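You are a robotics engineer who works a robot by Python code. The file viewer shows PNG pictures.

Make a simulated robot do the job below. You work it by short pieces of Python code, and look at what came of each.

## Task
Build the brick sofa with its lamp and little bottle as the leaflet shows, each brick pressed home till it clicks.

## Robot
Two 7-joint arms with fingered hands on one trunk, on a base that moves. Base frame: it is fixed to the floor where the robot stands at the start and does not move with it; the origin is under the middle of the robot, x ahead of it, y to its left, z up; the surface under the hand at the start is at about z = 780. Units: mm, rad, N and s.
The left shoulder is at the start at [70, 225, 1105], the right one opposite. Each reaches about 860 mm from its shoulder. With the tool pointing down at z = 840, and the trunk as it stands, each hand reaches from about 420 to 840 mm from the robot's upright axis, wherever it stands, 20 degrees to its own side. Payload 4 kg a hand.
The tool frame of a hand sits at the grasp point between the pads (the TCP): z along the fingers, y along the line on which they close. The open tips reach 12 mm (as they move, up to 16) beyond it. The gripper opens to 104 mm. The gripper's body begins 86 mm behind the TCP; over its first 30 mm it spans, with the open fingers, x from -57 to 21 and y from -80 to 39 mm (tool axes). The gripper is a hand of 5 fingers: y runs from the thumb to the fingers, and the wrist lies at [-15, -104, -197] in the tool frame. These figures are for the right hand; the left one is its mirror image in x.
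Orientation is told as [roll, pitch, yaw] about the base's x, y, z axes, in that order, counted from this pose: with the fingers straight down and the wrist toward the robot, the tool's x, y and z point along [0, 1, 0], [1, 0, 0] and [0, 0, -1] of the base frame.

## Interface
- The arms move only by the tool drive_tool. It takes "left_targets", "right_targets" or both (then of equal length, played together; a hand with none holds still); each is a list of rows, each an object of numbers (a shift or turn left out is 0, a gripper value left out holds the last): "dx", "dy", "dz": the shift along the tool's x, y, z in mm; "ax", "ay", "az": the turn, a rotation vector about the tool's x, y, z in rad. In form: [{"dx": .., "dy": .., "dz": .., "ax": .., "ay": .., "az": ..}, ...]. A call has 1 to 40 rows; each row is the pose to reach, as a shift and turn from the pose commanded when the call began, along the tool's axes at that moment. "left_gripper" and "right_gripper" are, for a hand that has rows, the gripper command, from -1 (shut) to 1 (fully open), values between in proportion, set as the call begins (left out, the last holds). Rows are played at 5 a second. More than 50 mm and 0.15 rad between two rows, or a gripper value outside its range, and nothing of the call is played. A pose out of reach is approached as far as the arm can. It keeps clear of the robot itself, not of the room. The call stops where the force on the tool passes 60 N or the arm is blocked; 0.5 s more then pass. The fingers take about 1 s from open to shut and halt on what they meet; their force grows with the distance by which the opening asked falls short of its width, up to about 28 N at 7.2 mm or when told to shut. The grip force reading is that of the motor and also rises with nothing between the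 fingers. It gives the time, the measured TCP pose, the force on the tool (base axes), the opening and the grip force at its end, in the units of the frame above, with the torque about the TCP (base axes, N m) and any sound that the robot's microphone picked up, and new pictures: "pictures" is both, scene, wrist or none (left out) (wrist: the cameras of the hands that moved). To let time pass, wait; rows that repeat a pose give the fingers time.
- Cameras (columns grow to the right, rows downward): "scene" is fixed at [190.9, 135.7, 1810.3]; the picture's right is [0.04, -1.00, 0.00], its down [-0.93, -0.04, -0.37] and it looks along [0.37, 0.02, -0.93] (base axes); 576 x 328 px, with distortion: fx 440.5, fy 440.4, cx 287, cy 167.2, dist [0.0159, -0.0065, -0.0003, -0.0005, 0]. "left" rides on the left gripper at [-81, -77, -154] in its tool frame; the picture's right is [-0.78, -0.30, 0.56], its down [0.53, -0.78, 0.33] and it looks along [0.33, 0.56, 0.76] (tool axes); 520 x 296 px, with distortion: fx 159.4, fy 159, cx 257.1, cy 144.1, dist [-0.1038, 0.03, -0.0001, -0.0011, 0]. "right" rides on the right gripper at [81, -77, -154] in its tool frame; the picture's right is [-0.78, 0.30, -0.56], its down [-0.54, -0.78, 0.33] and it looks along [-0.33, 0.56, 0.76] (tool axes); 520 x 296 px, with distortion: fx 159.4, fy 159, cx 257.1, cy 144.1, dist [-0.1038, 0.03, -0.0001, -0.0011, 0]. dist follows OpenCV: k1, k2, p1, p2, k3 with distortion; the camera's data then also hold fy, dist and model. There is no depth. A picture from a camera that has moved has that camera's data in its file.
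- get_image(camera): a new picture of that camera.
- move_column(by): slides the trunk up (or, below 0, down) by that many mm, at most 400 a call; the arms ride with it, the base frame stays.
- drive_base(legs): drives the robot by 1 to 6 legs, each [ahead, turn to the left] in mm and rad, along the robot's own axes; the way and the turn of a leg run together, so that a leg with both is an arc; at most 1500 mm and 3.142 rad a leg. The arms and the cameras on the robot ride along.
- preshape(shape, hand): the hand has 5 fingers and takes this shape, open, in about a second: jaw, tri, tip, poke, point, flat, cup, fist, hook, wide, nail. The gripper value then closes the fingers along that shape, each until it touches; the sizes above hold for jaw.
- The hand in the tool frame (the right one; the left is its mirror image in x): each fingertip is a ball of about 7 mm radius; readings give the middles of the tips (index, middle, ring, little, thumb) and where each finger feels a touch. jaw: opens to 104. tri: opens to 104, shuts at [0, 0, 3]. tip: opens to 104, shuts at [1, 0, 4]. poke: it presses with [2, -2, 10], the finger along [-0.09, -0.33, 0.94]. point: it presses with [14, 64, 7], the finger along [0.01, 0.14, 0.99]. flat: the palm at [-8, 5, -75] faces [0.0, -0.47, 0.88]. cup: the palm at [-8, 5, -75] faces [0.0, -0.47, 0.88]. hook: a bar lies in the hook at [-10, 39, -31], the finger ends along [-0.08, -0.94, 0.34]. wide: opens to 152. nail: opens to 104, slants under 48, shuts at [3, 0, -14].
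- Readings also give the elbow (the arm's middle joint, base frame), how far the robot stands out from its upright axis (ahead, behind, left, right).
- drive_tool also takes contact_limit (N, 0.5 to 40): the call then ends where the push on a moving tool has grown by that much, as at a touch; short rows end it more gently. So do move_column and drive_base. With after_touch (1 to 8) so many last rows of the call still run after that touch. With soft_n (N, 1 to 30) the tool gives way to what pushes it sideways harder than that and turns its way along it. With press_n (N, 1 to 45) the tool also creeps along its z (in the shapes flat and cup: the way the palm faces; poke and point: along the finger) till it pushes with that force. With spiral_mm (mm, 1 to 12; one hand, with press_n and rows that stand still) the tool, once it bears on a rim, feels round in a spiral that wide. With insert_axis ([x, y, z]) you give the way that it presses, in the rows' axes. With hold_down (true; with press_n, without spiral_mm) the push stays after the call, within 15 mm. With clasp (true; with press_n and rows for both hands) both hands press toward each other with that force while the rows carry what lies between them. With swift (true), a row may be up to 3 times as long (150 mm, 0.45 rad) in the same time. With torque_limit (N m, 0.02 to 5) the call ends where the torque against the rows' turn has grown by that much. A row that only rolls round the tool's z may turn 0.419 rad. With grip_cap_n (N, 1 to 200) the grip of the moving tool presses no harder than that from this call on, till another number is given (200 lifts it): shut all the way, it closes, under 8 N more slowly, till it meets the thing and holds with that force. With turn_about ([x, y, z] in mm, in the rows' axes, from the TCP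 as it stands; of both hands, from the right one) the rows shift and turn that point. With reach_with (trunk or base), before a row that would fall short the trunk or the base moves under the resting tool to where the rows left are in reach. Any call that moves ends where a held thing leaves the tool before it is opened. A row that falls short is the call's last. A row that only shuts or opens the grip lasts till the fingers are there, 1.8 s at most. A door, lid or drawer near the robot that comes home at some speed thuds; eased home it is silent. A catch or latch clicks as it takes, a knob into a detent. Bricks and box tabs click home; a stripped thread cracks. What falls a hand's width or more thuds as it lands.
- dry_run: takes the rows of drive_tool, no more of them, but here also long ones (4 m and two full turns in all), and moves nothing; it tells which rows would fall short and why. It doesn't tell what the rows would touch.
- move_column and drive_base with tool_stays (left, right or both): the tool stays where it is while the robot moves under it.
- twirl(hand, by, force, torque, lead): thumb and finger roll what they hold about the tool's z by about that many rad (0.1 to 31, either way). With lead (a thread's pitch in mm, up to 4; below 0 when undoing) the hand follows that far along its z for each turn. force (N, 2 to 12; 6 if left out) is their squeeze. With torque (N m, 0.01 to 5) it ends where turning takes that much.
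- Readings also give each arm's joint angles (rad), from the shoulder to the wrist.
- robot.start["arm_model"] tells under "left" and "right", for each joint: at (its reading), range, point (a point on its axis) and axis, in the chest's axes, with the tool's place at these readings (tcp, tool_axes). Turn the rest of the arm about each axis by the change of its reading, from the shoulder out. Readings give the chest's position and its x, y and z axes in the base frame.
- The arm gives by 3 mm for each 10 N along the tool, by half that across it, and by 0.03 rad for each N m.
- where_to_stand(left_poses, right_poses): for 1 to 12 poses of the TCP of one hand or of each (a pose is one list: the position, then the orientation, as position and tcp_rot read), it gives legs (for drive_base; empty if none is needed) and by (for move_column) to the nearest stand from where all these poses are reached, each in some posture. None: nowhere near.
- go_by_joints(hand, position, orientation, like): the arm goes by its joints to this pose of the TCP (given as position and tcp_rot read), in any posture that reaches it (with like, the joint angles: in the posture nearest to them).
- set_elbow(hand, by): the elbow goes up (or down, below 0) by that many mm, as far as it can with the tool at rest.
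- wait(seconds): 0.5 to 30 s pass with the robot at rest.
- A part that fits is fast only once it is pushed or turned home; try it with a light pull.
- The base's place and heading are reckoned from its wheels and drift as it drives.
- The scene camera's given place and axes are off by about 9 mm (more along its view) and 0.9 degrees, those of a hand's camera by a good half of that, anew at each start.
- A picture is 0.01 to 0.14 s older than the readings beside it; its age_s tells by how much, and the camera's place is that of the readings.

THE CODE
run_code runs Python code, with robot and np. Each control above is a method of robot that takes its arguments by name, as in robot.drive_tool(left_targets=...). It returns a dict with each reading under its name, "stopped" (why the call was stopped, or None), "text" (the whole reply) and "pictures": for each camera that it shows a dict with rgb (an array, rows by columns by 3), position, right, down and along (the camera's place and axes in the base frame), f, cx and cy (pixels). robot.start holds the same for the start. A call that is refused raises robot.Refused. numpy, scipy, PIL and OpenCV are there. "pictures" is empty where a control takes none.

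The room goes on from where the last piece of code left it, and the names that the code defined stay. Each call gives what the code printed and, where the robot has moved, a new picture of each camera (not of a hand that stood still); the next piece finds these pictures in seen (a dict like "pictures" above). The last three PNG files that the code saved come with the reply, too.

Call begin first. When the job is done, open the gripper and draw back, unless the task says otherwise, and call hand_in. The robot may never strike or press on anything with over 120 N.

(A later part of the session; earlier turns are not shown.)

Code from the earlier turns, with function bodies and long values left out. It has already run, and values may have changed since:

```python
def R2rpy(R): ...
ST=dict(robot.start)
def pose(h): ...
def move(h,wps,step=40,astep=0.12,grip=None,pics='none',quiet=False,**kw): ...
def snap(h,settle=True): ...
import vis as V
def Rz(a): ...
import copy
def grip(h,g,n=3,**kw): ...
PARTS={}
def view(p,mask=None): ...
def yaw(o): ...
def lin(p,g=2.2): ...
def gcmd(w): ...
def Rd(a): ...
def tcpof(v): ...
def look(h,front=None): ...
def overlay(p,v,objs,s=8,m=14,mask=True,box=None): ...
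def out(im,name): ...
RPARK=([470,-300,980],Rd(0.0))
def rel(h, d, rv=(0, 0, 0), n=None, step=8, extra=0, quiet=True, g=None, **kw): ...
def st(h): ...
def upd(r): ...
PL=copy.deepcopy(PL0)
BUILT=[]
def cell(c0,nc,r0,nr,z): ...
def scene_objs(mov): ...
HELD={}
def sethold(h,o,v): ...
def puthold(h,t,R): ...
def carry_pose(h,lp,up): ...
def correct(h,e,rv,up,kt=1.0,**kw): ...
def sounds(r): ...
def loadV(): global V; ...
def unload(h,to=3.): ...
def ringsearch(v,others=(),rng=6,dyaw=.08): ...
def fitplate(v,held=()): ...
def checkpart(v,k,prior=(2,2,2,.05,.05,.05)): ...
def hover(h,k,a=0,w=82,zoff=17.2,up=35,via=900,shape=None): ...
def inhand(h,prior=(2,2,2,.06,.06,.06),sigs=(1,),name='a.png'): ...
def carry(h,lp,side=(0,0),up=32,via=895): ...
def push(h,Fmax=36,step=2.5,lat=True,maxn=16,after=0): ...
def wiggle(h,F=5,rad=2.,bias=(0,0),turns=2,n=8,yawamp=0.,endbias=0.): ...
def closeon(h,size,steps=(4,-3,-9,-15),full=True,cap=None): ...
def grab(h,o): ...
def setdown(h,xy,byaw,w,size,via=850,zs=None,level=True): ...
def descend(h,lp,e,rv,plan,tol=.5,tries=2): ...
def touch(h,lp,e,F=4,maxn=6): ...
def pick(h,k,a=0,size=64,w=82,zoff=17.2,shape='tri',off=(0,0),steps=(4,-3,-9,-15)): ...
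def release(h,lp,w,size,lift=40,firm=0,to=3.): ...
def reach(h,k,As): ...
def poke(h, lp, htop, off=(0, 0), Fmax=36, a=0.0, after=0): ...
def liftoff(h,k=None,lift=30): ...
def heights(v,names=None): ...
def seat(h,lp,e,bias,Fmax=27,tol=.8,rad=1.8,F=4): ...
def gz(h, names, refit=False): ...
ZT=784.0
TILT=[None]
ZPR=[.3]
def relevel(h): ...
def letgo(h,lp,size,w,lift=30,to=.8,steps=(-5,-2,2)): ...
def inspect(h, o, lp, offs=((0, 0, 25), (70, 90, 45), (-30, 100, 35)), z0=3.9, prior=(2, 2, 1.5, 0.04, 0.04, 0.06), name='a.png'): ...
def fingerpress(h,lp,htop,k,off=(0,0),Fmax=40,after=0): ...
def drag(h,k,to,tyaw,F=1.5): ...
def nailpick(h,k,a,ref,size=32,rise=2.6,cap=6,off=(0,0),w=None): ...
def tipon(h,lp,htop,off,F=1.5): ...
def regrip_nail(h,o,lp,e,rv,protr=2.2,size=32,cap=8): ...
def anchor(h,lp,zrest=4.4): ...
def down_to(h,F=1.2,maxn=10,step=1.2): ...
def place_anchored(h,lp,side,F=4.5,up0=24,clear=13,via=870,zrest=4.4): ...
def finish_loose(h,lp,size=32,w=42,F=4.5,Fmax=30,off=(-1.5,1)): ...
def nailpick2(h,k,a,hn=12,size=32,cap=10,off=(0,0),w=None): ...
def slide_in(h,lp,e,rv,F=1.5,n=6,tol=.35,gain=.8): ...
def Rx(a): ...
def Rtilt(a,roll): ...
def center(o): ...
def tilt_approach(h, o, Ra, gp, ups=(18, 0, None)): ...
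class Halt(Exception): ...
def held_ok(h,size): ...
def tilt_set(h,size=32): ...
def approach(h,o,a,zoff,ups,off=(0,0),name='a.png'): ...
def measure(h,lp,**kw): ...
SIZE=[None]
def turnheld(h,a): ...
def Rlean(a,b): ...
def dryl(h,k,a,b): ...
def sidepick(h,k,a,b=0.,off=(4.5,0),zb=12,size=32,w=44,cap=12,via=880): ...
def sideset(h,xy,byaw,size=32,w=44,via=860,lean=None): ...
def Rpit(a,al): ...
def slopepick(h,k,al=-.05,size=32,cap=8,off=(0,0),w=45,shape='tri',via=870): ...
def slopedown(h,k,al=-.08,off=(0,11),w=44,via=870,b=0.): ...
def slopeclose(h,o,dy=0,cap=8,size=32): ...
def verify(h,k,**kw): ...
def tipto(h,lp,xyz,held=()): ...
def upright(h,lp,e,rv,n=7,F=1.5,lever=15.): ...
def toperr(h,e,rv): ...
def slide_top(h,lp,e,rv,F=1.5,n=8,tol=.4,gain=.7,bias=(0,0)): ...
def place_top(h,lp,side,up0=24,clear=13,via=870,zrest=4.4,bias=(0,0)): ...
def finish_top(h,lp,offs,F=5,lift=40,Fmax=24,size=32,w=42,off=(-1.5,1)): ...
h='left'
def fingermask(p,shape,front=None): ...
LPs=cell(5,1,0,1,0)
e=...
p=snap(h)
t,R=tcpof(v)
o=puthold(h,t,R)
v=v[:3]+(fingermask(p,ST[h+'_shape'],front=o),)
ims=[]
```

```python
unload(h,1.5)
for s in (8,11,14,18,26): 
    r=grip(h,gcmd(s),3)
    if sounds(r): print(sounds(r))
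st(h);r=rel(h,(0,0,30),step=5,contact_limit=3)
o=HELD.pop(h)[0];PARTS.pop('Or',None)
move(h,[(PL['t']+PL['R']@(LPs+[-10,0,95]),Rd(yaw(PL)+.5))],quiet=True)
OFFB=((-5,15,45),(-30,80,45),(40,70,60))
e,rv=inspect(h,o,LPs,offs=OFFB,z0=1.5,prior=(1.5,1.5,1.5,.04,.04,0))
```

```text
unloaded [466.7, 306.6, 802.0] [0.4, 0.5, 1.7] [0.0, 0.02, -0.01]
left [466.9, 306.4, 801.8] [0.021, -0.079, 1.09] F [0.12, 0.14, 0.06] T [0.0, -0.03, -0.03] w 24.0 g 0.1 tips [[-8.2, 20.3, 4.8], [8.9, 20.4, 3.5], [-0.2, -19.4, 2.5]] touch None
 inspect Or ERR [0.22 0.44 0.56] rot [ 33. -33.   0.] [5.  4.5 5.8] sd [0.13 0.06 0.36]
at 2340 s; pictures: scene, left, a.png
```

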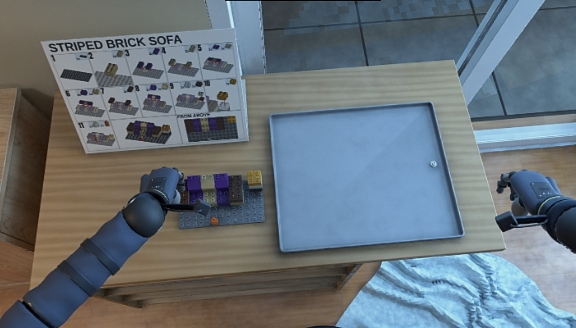

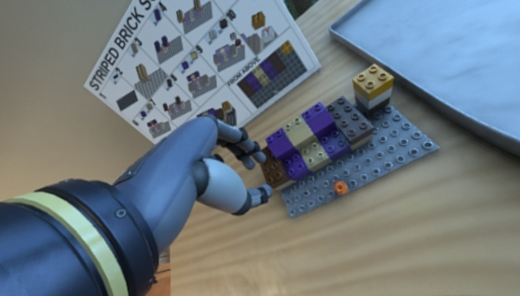

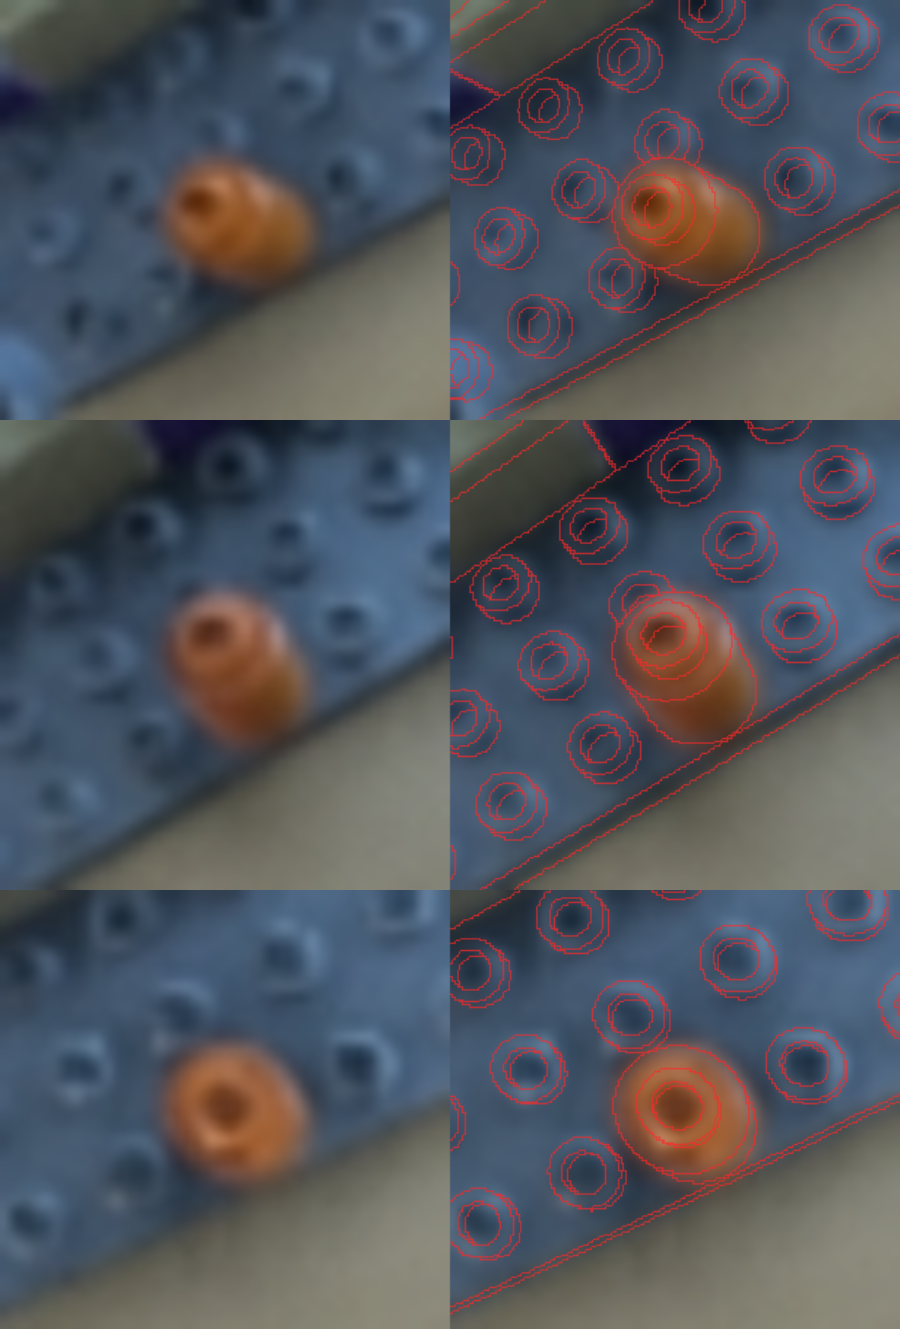

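```python
_upd=upd
def upd(r):
    if r.get('heard'): print('   HEARD',r['heard'],'at',r.get('clock'))
    return _upd(r)
BUILT.append((o,LPs));SIZE[0]=None
upd(robot.preshape(shape='poke',hand=h))
move(h,[(PL['t']+PL['R']@(LPs+[0,0,95]),Rd(yaw(PL)))],step=15,quiet=True)
move(h,[(PL['t']+PL['R']@(LPs+[0,0,58]),Rd(yaw(PL)))],step=15,quiet=True)
rel(h,tipto(h,LPs,(-.5,.5,40)),step=8,contact_limit=3)
for i in range(4):
    d=tipto(h,LPs,(-.5,.5,35.5));print(d)
    if np.abs(d[:2]).max()<.7 and i>0: break
    rel(h,d*[.7,.7,.8],n=2,extra=1)
down_to(h,F=1.2,step=1.1);st(h)
hd=push(h,Fmax=11,step=1.6,after=1);st(h)
unload(h,2);rel(h,(0,0,40),step=8)
e,rv=verify(h,'Or',offs=OFFB,prior=(1.5,1.5,1.5,.04,.04,0))
```

```text
[ 1.83 -0.48 -3.47]
[ 0.14  0.25 -1.17]
left [468.7, 311.1, 819.1] [0.0, -0.001, 0.105] F [0.53, -0.52, 2.04] T [-0.01, 0.0, 0.01] w 0.0 g 0.0 tips [[-2.2, 0.9, 3.1], [-6.3, -2.5, -41.3]] touch [[-1.3, 2.2, 10.3], None, None, None, None]
push z/F 818.9/2 818.5/4 818.5/7 818.0/10 817.6/12 heard: None F [-0.97, 0.65, 11.83] T [-0.01, 0.0, -0.01]
left [470.1, 310.6, 817.6] [0.0, -0.009, 0.104] F [-0.97, 0.65, 11.83] T [-0.01, 0.0, -0.01] w 0.0 g 0.0 tips [[-2.6, -1.1, 2.9], [-6.3, -2.5, -41.3]] touch [[-2.9, -0.9, 7.6], None, None, None, None]
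unloaded [469.6, 313.5, 817.1] [1.3, 0.5, 0.2] [0.0, 0.01, 0.01]
 inspect Or ERR [-0.15  0.47  0.75] rot [31. -7.  0.] [6.  6.3 5.5] sd [0.13 0.07 0.39]
at 2366 s; pictures: scene, left, a.png
```

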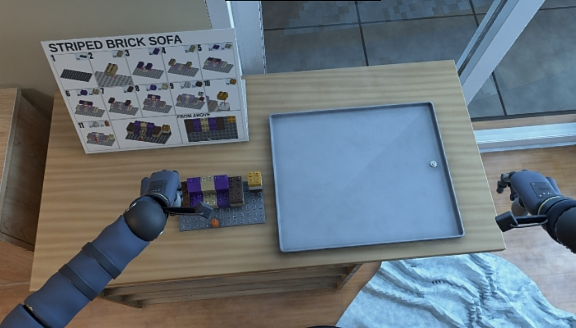

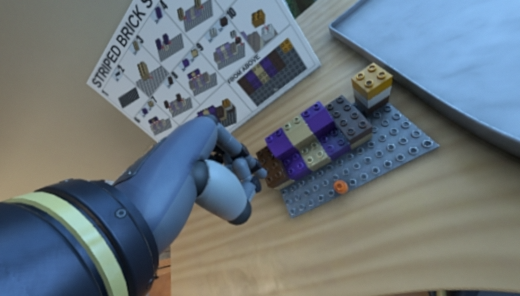

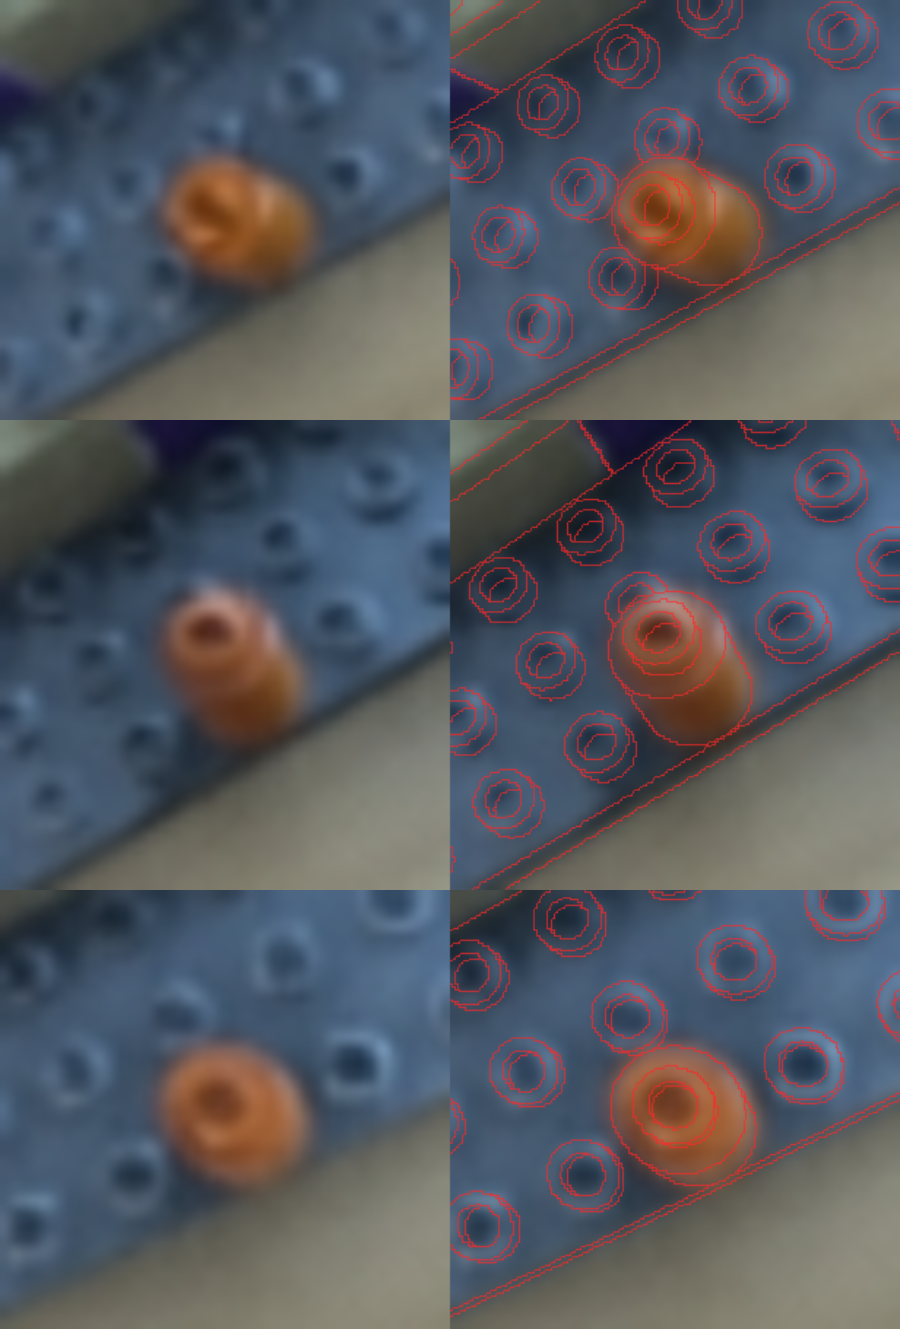

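```python
move(h,[(PL['t']+PL['R']@(LPs+[0,0,95]),Rd(yaw(PL)))],step=15,quiet=True)
move(h,[(PL['t']+PL['R']@(LPs+[0,0,58]),Rd(yaw(PL)))],step=15,quiet=True)
rel(h,tipto(h,LPs,(0,0,40)),step=8,contact_limit=3)
for i in range(4):
    d=tipto(h,LPs,(0,0,35.5));print(d)
    if np.abs(d[:2]).max()<.7 and i>0: break
    rel(h,d*[.7,.7,.8],n=2,extra=1)
down_to(h,F=1.2,step=1.1);st(h)
hd=push(h,Fmax=19,step=2.,after=1);st(h);r=upd(robot.wait(seconds=.8));print(r['text'][-500:])
unload(h,2);rel(h,(0,0,45),step=8)
```

```text
[-0.02  1.18 -3.48]
[-1.04  1.27 -1.2 ]
[-0.22 -0.42 -0.97]
left [466.7, 310.1, 820.4] [0.0, 0.002, 0.123] F [-0.32, 0.58, 3.36] T [-0.04, 0.0, -0.02] w 0.0 g 0.1 tips [[-1.7, -0.8, 2.3], [-6.3, -2.5, -41.3]] touch [[-4.6, 3.5, 11.1], None, None, None, None]
push z/F 820.4/8 819.5/10 820.0/14 819.3/18 819.6/21 heard: None F [-2.07, 0.52, 20.72] T [-0.07, -0.04, -0.02]
left [466.5, 309.5, 819.6] [-0.007, -0.02, 0.129] F [-2.07, 0.52, 20.72] T [-0.07, -0.04, -0.02] w 0.0 g 0.0 tips [[-2.1, 0.2, 3.2], [-6.3, -2.5, -41.3]] touch [[-5.2, 2.9, 10.0], None, None, None, None]
orce: 0.2
right_shape: tip
right_fingertips: [[0.1, 29.3, 4.4], [-9.2, -4.3, -48.4], [-24.2, -8.1, -55.2], [-36.0, -7.9, -62.1], [0.1, -29.7, 1.7]]
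right_joint angles: [1.611, 1.358, -1.501, 2.255, -2.018, 1.253, -2.176]
right_elbow: [158.5, -540.8, 1150.0]
trunk travel left (down, up): [-642.0, 298.0]
robot x, y, heading: [-3.7, 0.3, -0.002]
stands out: [522.0, 270.0, 606.0, 613.0]
chest position: [-2.9, -1.7, 1146.8]
chest axes: [[1.0, 0.0, 0.0023], [0.0, 1.0, 0.0014], [-0.0023, -0.0014, 1.0]]
   HEARD pop at 2385.3
unload {'heard': 'pop'}
unloaded [464.9, 311.9, 817.0] [-0.2, 0.0, -0.6] [0.02, -0.01, 0.04]
at 2387 s; pictures: scene, left
```

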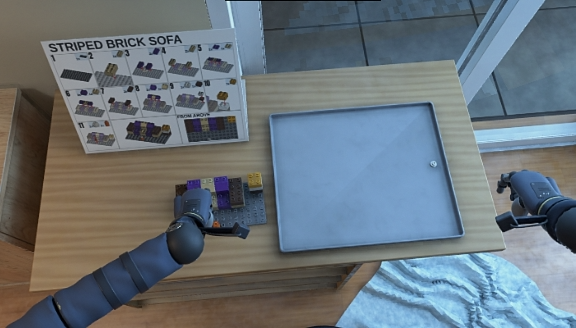

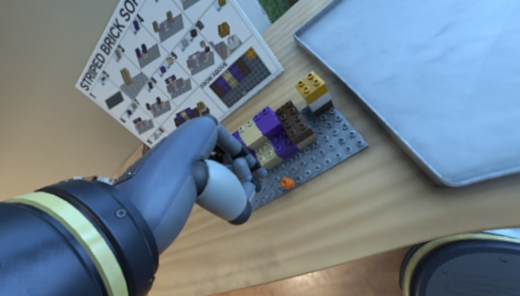

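```python
move(h,[(PL['t']+PL['R']@(LPs+[-10,0,95]),Rd(yaw(PL)))],quiet=True)
e,rv=verify(h,'Or',offs=OFFB,prior=(1.5,1.5,1.5,.1,.1,0));print(PL['t'],yaw(PL))
```

```text
inspect Or ERR [0.33 0.81 0.55] rot [ 83. -71.   1.] [4.7 5.6 5.6] sd [0.09 0.07 0.33]
[511.81 295.79 780.36] 0.14598535367536214
at 2393 s; pictures: scene, left, a.png
```

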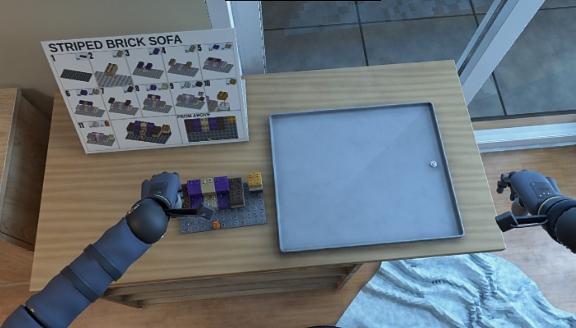

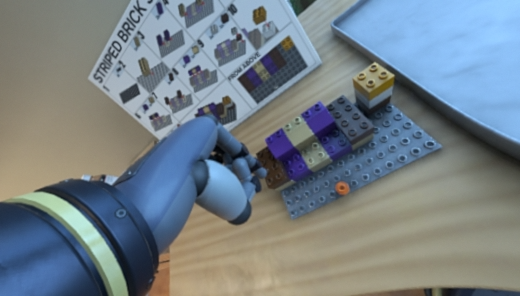

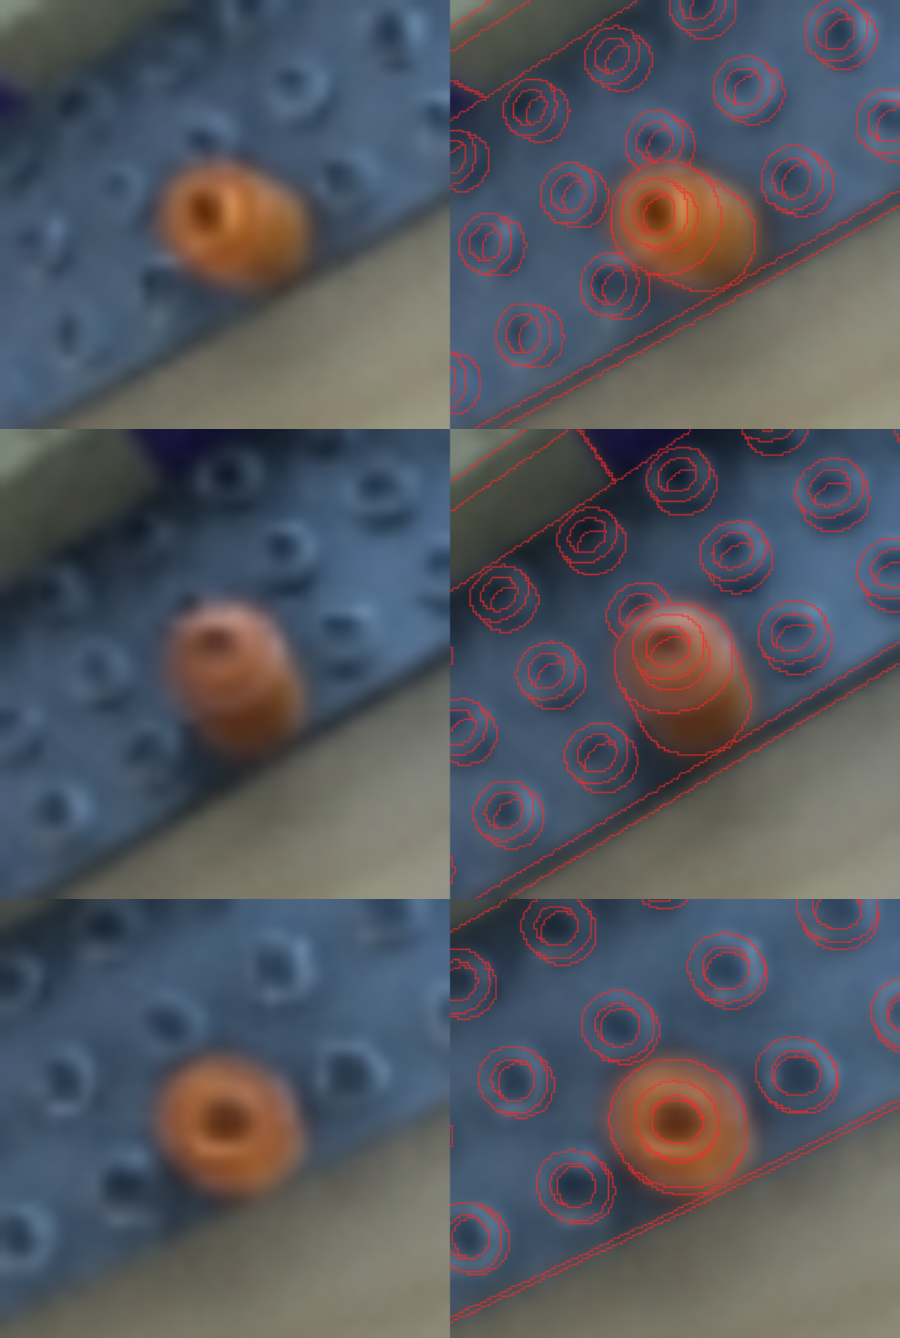

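```python
def softpress(h,lp,ztop,xy=(0,0),Fmax=8,step=.9):
    move(h,[(PL['t']+PL['R']@(lp*[1,1,0]+[0,0,100]),Rd(yaw(PL)))],step=15,quiet=True)
    move(h,[(PL['t']+PL['R']@(lp+[0,0,ztop+34]),Rd(yaw(PL)))],step=15,quiet=True)
    rel(h,tipto(h,lp,(xy[0],xy[1],ztop+16)),step=8,contact_limit=3)
    for i in range(6):
        d=tipto(h,lp,(xy[0],xy[1],ztop+10.5));d=(d+tipto(h,lp,(xy[0],xy[1],ztop+10.5)))/2;print(d)
        if np.abs(d[:2]).max()<.6 and i>0: break
        rel(h,d*[.7,.7,.8],n=2,extra=1)
    hd=None;log=[]
    for i in range(26):
        F=np.array(ST[h+'_mean force']);d=np.r_[np.clip(F[:2]*.3,-.4,.4)*(F[2]>1),-step]
        r=rel(h,d,n=1,extra=3);F=np.array(ST[h+'_mean force']);log.append('%.1f/%.1f,%.1f,%.1f'%(ST[h+'_position'][2],*F))
        if r.get('heard'): hd=r['heard'];break
        if F[2]>Fmax: break
    print(' '.join(log),hd);st(h);return hd
def softlift(h,lift=45):
    log=[]
    for i in range(14):
        F=np.array(ST[h+'_mean force'])
        if F[2]<.6: break
        r=rel(h,np.r_[np.clip(F[:2]*.35,-.5,.5),1.1],n=1,extra=2);log.append('%.1f,%.1f,%.1f'%tuple(ST[h+'_mean force']))
    print('ease',' '.join(log));rel(h,(0,0,4),n=3);rel(h,(0,0,lift),step=8)
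hd=softpress(h,LPs,23.7,xy=(0,0),Fmax=8)
softlift(h)
move(h,[(PL['t']+PL['R']@(LPs+[-10,0,95]),Rd(yaw(PL)))],quiet=True)
e,rv=verify(h,'Or',offs=OFFB,prior=(1.5,1.5,1.5,.1,.1,0));print(PL['t'],yaw(PL))
```

```text
[-1.28 -1.22 -5.22]
[-1.1  -0.17 -1.47]
[-0.15 -1.18 -1.31]
[ 0.62 -1.17 -0.16]
[ 0.03 -0.06 -0.33]
824.7/0.2,0.1,-0.2 824.5/0.0,-0.0,0.1 823.0/0.1,-0.3,-0.0 822.2/0.2,-0.2,-0.3 821.6/0.3,0.2,0.5 820.2/0.2,0.0,1.1 820.5/-0.3,-0.1,3.9 820.2/-0.4,0.6,6.1 820.6/-0.7,0.7,9.1 None
left [458.6, 305.4, 820.6] [-0.001, -0.002, 0.145] F [-0.74, 0.68, 9.08] T [-0.03, 0.02, -0.03] w 0.0 g 0.1 tips [[-2.1, 1.5, 2.7], [-6.3, -2.5, -41.3]] touch [[-4.8, 5.0, 11.0], None, None, None, None]
ease -0.7,1.0,7.7 -0.2,0.2,4.8 0.6,0.1,2.6 0.0,-0.2,0.3
 inspect Or ERR [-0.34  0.93  1.4 ] rot [ 73. -17.  -0.] [4.5 5.2 6.4] sd [0.11 0.07 0.36]
[511.7  294.53 780.  ] 0.14960392762585029
at 2425 s; pictures: scene, left, a.png
```

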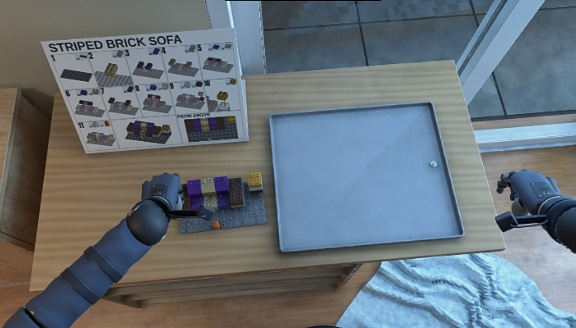

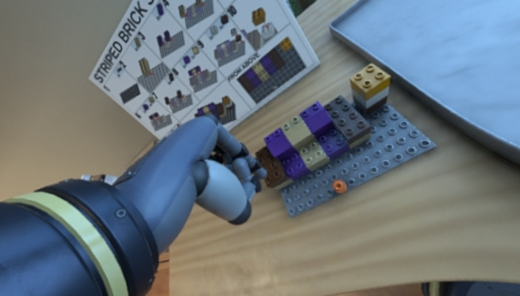

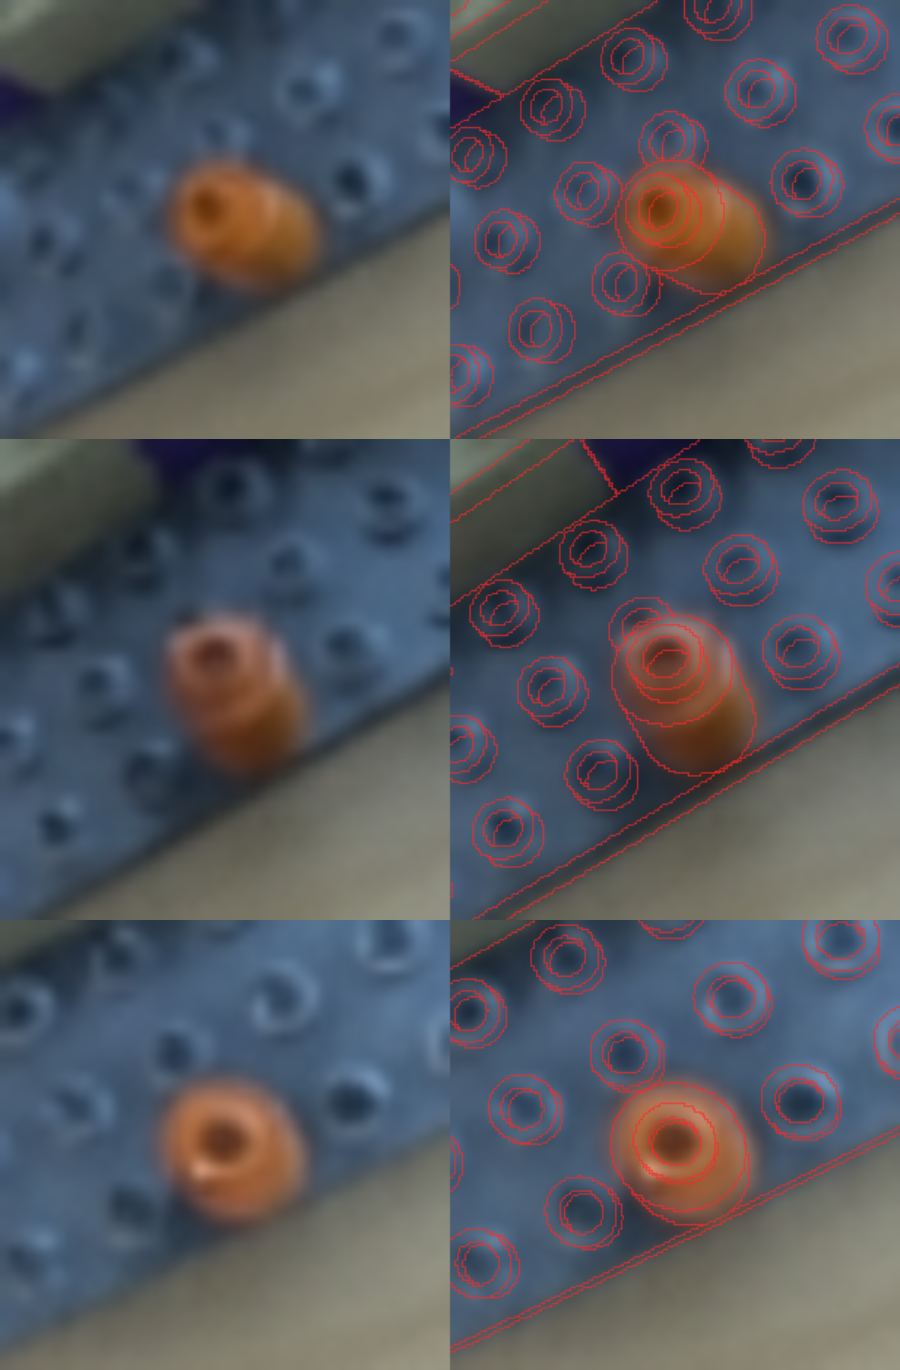

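```python
hd=softpress(h,LPs,23.7,xy=(-2.2,2.2),Fmax=9)
softlift(h)
move(h,[(PL['t']+PL['R']@(LPs+[-10,0,95]),Rd(yaw(PL)))],quiet=True)
e,rv=verify(h,'Or',offs=OFFB,prior=(1.5,1.5,1.5,.1,.1,0));print(PL['t'],yaw(PL),'top',e[:2]+23.7*np.array([rv[1],-rv[0]]))
```

```text
[-0.62  0.15 -6.51]
[ 0.24  0.32 -0.5 ]
   HEARD click at 2439.4
825.2/0.0,-0.4,0.2 824.3/-0.2,0.1,0.2 822.1/-0.0,-0.1,-0.3 822.1/-0.3,0.3,-0.2 821.6/-0.1,0.4,0.4 820.2/0.3,-0.1,0.1 820.6/-0.1,-0.4,1.5 821.5/-0.6,0.3,4.6 click
left [459.3, 305.4, 821.5] [0.006, -0.003, 0.144] F [-0.59, 0.32, 4.58] T [-0.03, -0.02, 0.0] w 0.0 g 0.0 tips [[-1.3, 0.8, 3.2], [-6.3, -2.5, -41.3]] touch [[-4.7, 3.2, 11.1], None, None, None, None]
ease -0.7,-0.2,2.6 -0.2,-0.1,1.7 0.1,0.5,0.2
 inspect Or ERR [-0.15  0.82  0.34] rot [ 52. -19.   0.] [5.5 5.2 4.3] sd [0.12 0.07 0.35]
[509.61 294.24 780.82] 0.15148105624472075 top [-0.59 -0.41]
at 2450 s; pictures: scene, a.png
```

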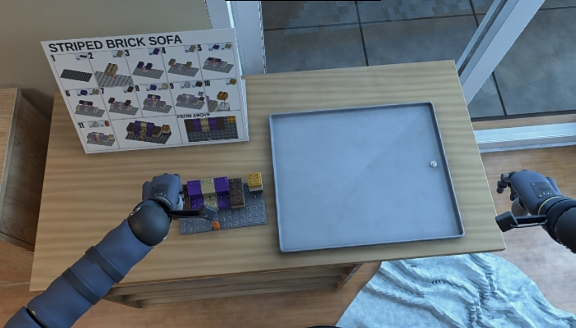

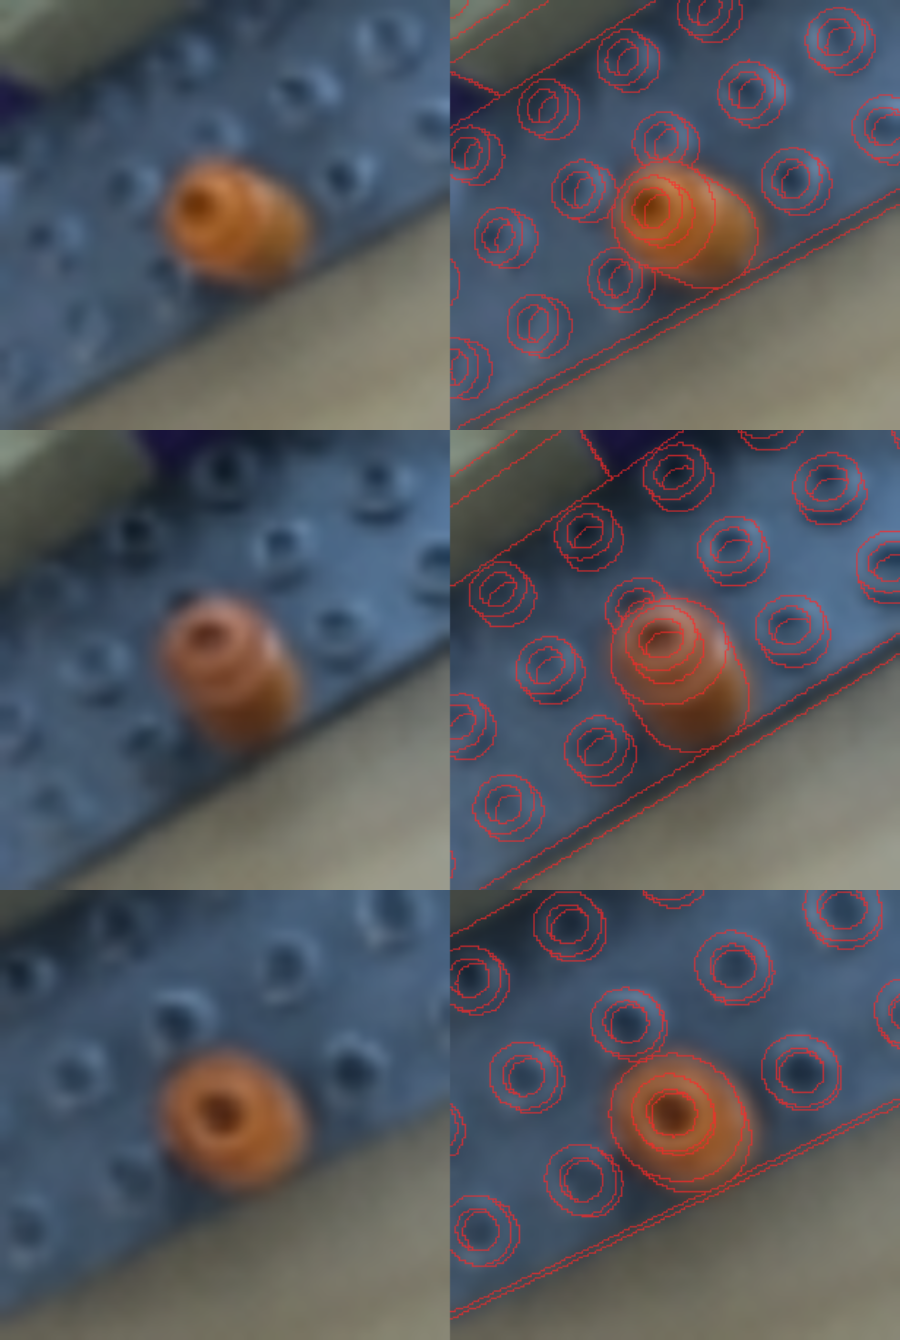

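```python
move('left',[([500,420,930],Rd(.3))],quiet=True)
def discdown(h,k,a,w=27,via=870):
    o=hover(h,k,a,w=w,zoff=-4,up=40,shape='nail',via=via)
    d=approach(h,o,a,-4,[16,3,None],off=Rz(a)[:2,:2]@[0.3,(1.2 if h=='left' else -1.2)])
    d[2]=0
    for i in range(12):
        r=rel(h,np.r_[d[:2]*.6*(i==0),-1.3],n=1,extra=2)
        if ST[h+'_mean force'][2]>1.0: break
    st(h);v,p=look(h,o);f=V.fit([v],[o],[2,2,0,0,0,0],iters=8,ss=3,ground=0,sig=.85);t,R=tcpof(v);q=R.T@(o['t']-t);print('part in tool',q)
    out(overlay(p,v,[o],m=26,s=8),'a.png');return o,q
PARTS['Wr']['R']=Rz(.12)
o,q=discdown('right','Wr',0,via=890)
```

```text
right p=[ 636.7 -232.1  819.8] rot=[-0.005, 0.002, 0.122] F=[1.1, -0.2, 0.3] w=27.1 g=0.0 stop=None
 part [ 636.41 -233.57  784.  ] 0.12 [10.] move [  1.6   -2.72 -23.93]
 part [ 636.74 -234.62  784.  ] 0.12 [8.4] move [ -1.66   1.83 -13.38]
 part [ 637.51 -234.92  784.  ] 0.12 [7.1] move [ 0.54 -0.44 -2.85]
right [637.5, -233.5, 777.0] [0.003, 0.003, 0.118] F [0.19, 0.1, 1.49] T [0.03, -0.03, 0.02] w 27.2 g 0.1 tips [[1.8, 20.5, -13.7], [1.9, -22.2, -14.6]] touch [[6.6, 16.8, -6.2], None, None, None, None]
part in tool [ 1.06 -0.8  -6.57]
at 2462 s; pictures: scene, right, left, a.png
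```

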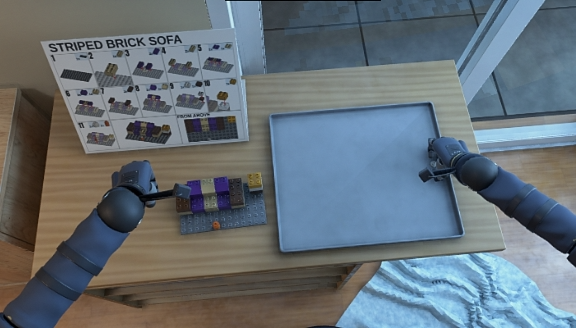

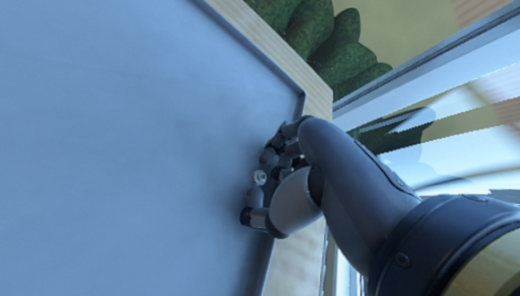

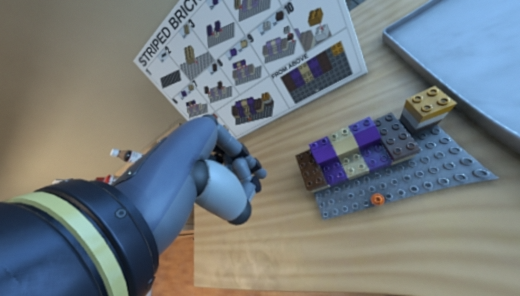

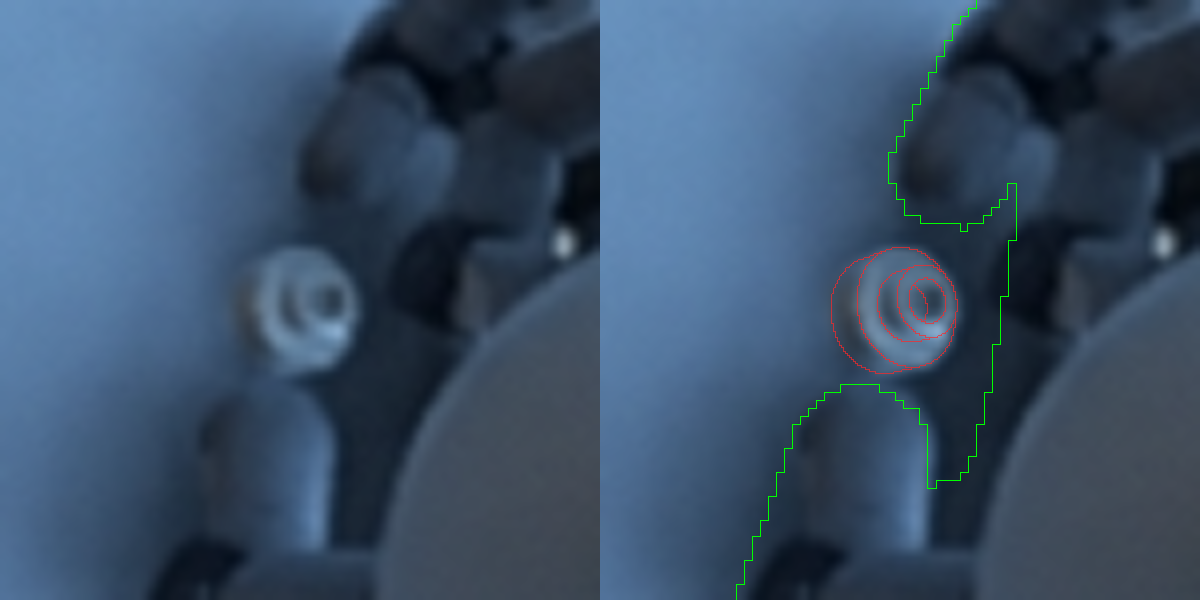

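```python
def discclose(h,o,q,xc,rise=.6,cap=5):
    R=pose(h)[1]
    r=rel(h,R@[np.clip(q[0]-xc,-1.5,1.5)*.8,0,0]+[0,0,rise+ST[h+'_mean force'][2]*.35],n=2,extra=2)
    for s in (21,17,13): grip(h,gcmd(s),4,grip_cap_n=cap);print(s,ST[h+'_width'],ST[h+'_mean force'],ST.get(h+'_touch'))
    grip(h,gcmd(5),7,grip_cap_n=cap);upd(robot.wait(seconds=.7));st(h)
    v,p=look(h,o);f=V.fit([v],[o],[2,2,.2,.03,.03,0],iters=10,sigs=(1,),ss=3,ground=0,sig=.85);sethold(h,o,v);print('grab',HELD[h][1],o['R'][:,2])
    r=rel(h,(0,0,7),step=2);inhand(h,prior=(1.5,1.5,.2,.08,.08,0));st(h)
discclose('right',o,q,2.2)
```

```text
21 21.1 [0.03, 0.04, 0.26] None
17 13.9 [-0.14, 0.2, 0.05] [[2.1, 7.5, -12.9], None, None, None, [1.6, -8.6, -13.7]]
13 13.0 [0.3, 0.06, 0.76] [[1.5, 7.1, -13.0], None, None, None, [2.6, -8.0, -13.0]]
right [639.0, -235.9, 777.1] [0.003, 0.003, 0.12] F [0.09, -0.29, 1.7] T [-0.03, 0.01, -0.02] w 12.2 g 4.6 tips [[2.7, 13.2, -14.8], [1.9, -14.6, -15.1]] touch [[0.9, 8.3, -9.6], None, None, None, [1.6, -8.7, -11.6]]
grab [ 1.88 -0.43 -6.01] [ 0.06 -0.01  1.  ]
 inhand [ 2.98 -1.11 -5.98] world tilt [123.  44.  14.] [7.5]
right [637.5, -237.5, 784.0] [0.003, 0.003, 0.12] F [0.11, 0.02, 0.05] T [-0.01, -0.01, 0.02] w 11.4 g 2.5 tips [[2.7, 13.2, -14.8], [2.3, -14.1, -15.0]] touch [[1.2, 7.3, -9.4], None, None, None, [0.7, -8.1, -9.3]]
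at 2472 s; pictures: scene, right, a.png
```

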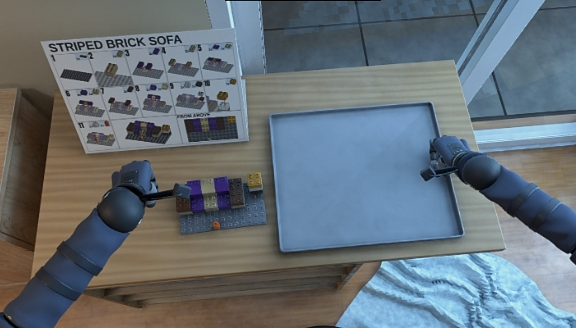

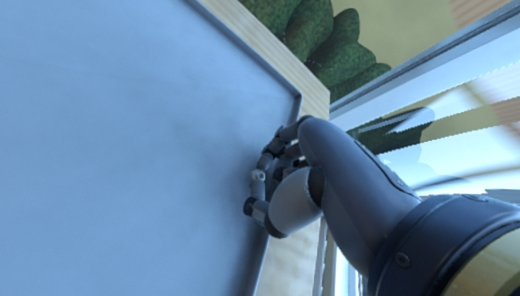

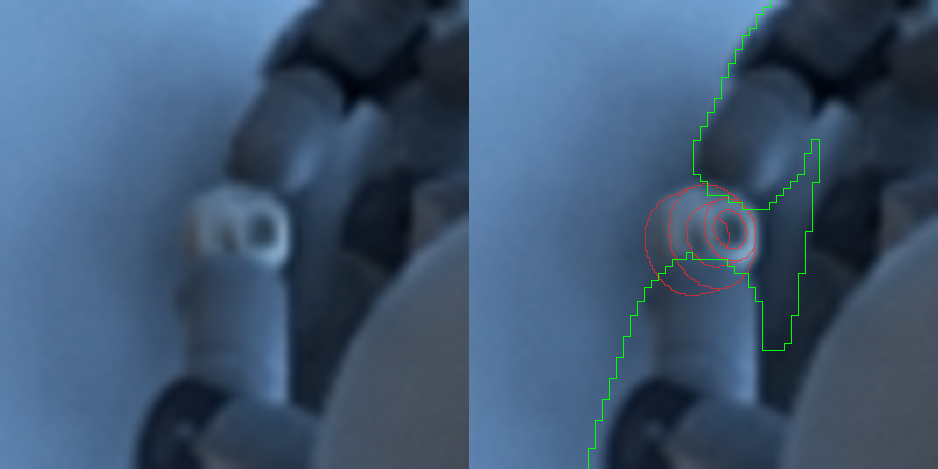

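```python
h='right'
grip(h,-1,4,grip_cap_n=5);st(h)
p0,R0_=pose(h)
move(h,[([p0[0],p0[1],800],R0_),([590,-60,800],Rd(.2)),([590,-60,784],Rd(.2))],step=12,quiet=True)
held_ok(h,16);down_to(h,F=1.0,maxn=12);st(h)
for s in (10,14,18,27): grip(h,gcmd(s),3)
t,R=pose(h);o=puthold(h,t,R);r=rel(h,(0,0,35),step=7,contact_limit=4)
HELD.pop(h);o['t'][2]=ZT;o['R']=np.eye(3);v,p=look(h,o)
f=V.fit([v],[o],[4,4,0,0,0,0],iters=12,sigs=(1.5,1),ss=3,ground=0,sig=.85);print(o['t'],f['rms']);out(overlay(p,v,[o],m=22,s=8),'a.png')
move(h,[([590,-60,900],Rd(.2)),RPARK],quiet=True)
```

```text
right [637.4, -237.5, 783.9] [0.003, 0.003, 0.12] F [0.05, 0.0, -0.03] T [-0.02, 0.01, -0.03] w 11.4 g 3.7 tips [[2.7, 13.2, -14.8], [2.3, -14.1, -15.0]] touch [[0.9, 7.0, -8.9], None, None, None, [1.4, -7.9, -9.2]]
right [589.6, -58.7, 779.6] [0.0, 0.0, 0.201] F [0.07, 0.83, 1.86] T [0.01, -0.02, 0.01] w 11.4 g 2.7 tips [[2.7, 13.2, -14.8], [2.0, -12.9, -15.7]] touch [[1.6, 8.4, -10.6], None, None, None, [1.2, -7.8, -10.7]]
[589.14 -57.15 784.  ] [np.float64(8.2)]
at 2490 s; pictures: scene, right, a.png
```

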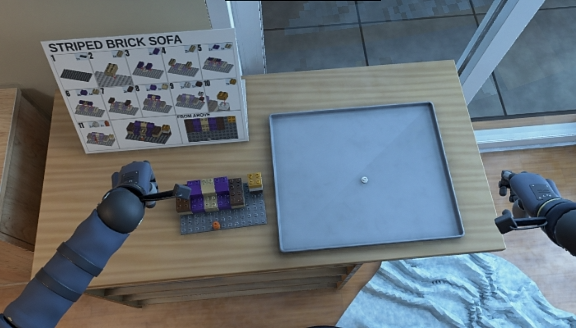

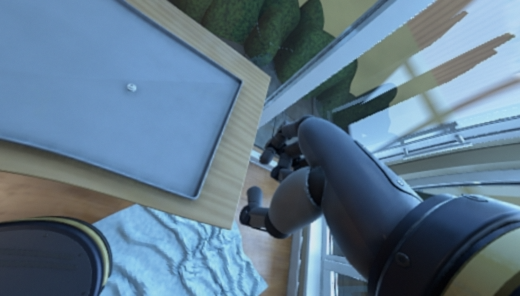

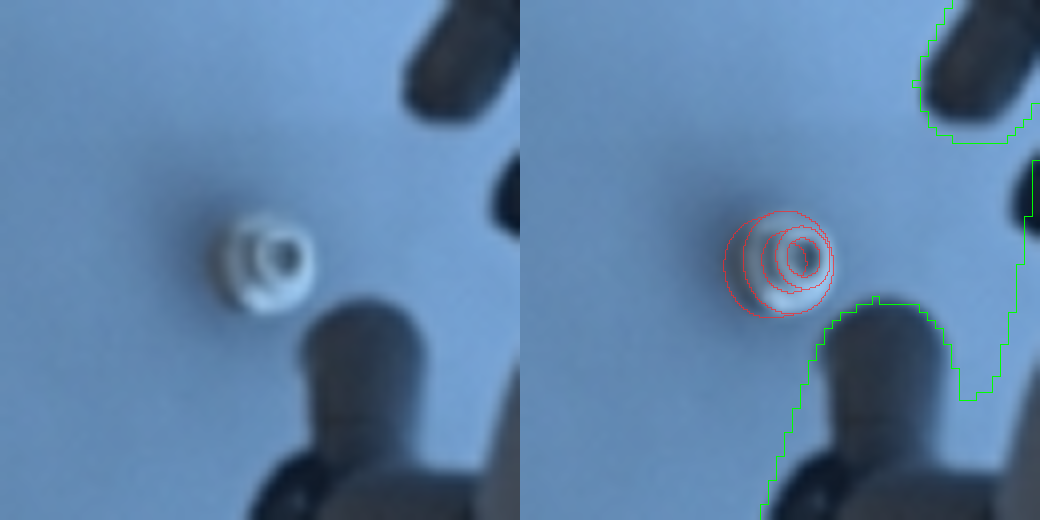

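```python
h='left';PARTS['Wr']['R']=Rz(-1.3)
o,q=discdown(h,'Wr',1.0,via=890)
if abs(q[0]+2)<2.2 and abs(q[1])<2.5: discclose(h,o,q,-2.2,rise=1.5,cap=7)
```

```text
left p=[590.8 -57.  820. ] rot=[-0.001, -0.002, -0.302] F=[0.0, -0.5, -0.6] w=27.7 g=0.1 stop=None
 part [589.64 -57.71 784.  ] -1.3 [8.3] move [  0.15   0.47 -24.26]
 part [588.04 -58.56 784.  ] -1.3 [9.8] move [  0.09  -1.29 -13.59]
 part [588.57 -58.01 784.  ] -1.3 [9.8] move [-0.77  0.27 -3.81]
left [588.8, -56.8, 776.5] [-0.001, -0.002, -0.302] F [0.16, 0.37, 1.07] T [-0.04, -0.01, 0.03] w 27.7 g 0.0 tips [[-2.2, 21.1, -14.0], [-2.8, -20.1, -14.9]] touch [[-6.2, 16.5, -7.2], None, None, None, None]
part in tool [-0.49  0.45 -7.48]
21 21.3 [-0.19, 0.26, -0.09] None
17 16.6 [0.09, 0.11, 0.08] None
13 12.8 [0.03, 0.17, 0.61] [[-1.0, 7.3, -10.7], None, None, None, [-2.2, -7.1, -10.2]]
left [588.8, -56.2, 779.3] [-0.001, -0.002, -0.302] F [0.37, 0.02, 2.22] T [0.04, -0.04, -0.02] w 12.3 g 6.9 tips [[-2.4, 12.8, -14.3], [-3.4, -13.3, -15.9]] touch [[-0.5, 8.0, -8.8], None, None, None, [-0.5, -6.8, -10.2]]
grab [-0.36  1.55 -4.94] [-0.01 -0.04  1.  ]
 inhand [-0.25  1.86 -4.94] world tilt [-1294.    50.   114.] [10.6]
left [588.4, -54.5, 785.5] [-0.001, -0.002, -0.302] F [0.23, -0.34, 0.01] T [-0.02, -0.01, -0.02] w 11.9 g 6.8 tips [[-2.4, 12.8, -14.3], [-3.4, -13.3, -15.9]] touch [[-1.4, 8.0, -9.3], None, None, None, [-0.4, -8.0, -9.4]]
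at 2514 s; pictures: scene, left, a.png
```

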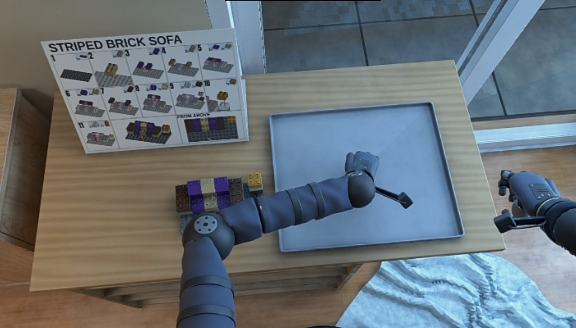

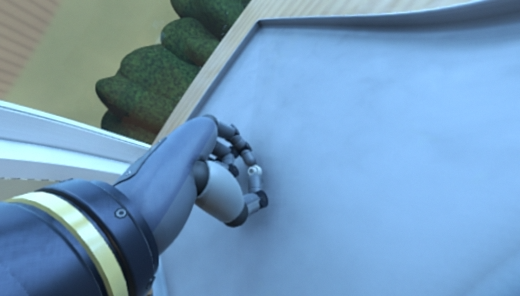

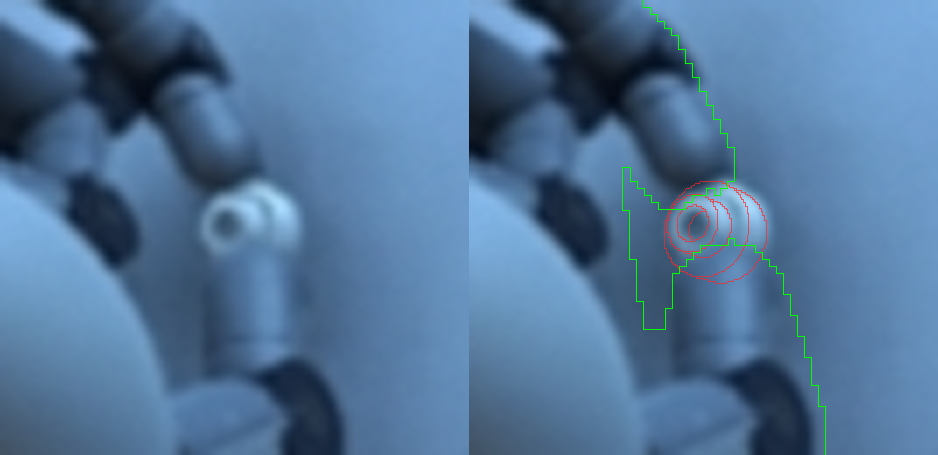

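```python
relevel(h);o,lt,lR=HELD[h];HELD[h]=(o,np.array([-.5,1.3,-4.6]),lR)
for i in range(2): inhand(h,prior=(1.5,1.5,.05,.01,.01,0))
LPs=cell(5,1,0,1,19.2);SIZE[0]=16;TILT[0]=.004;ZPR[0]=.04
print(R2rpy(carry_pose(h,LPs,25)[1]))
t1,R1=carry_pose(h,LPs,40);p0,R0_=pose(h)
move(h,[([p0[0],p0[1],875],R0_),([t1[0]-10,t1[1]-20,885],R1),(t1,R1)],step=18,astep=.07,quiet=True)
e,rv=measure(h,LPs,prior=(1.5,1.5,.05,.005,.005,0))
correct(h,e,rv*0,22,contact_limit=2.5);e,rv=measure(h,LPs)
correct(h,e*[.8,.8,1],rv*0,11,contact_limit=2.5);e,rv=measure(h,LPs);st(h)
```

```text
inhand [-0.62  1.62 -4.6 ] world tilt [-1294.     9.     3.] [11.7]
 inhand [-0.52  1.59 -4.59] world tilt [-1294.    16.     6.] [11.1]
[-0.02 -0.01  1.14]
 pl [510.3 294.3 781.5] 0.156 [7.4 7.9] inh [-1.   1.1 -4.6] ERR [-0.05 -0.27 38.56] rot [ 5.  6. -0.] F [-0.5 -0.   0.5]
 pl [510.4 294.6 780.7] 0.156 [7.4 8.3] inh [-0.9  0.9 -4.6] ERR [-0.77 -1.14 22.19] rot [ 6.  8. -0.] F [ 0.2  0.1 -0.2]
 pl [510.5 294.3 781.1] 0.156 [7.1 8.2] inh [-0.9  0.8 -4.6] ERR [-0.84 -1.08 11.89] rot [ 7. 10. -0.] F [-0.   0.   0.2]
left [459.6, 301.0, 814.2] [-0.012, -0.007, 1.146] F [-0.05, 0.0, 0.25] T [-0.02, 0.02, 0.01] w 11.9 g 7.2 tips [[-2.4, 12.8, -14.3], [-3.6, -12.2, -15.5]] touch [[0.4, 8.2, -9.1], None, None, None, [-0.8, -7.7, -9.2]]
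at 2525 s; pictures: scene, left, a.png
```

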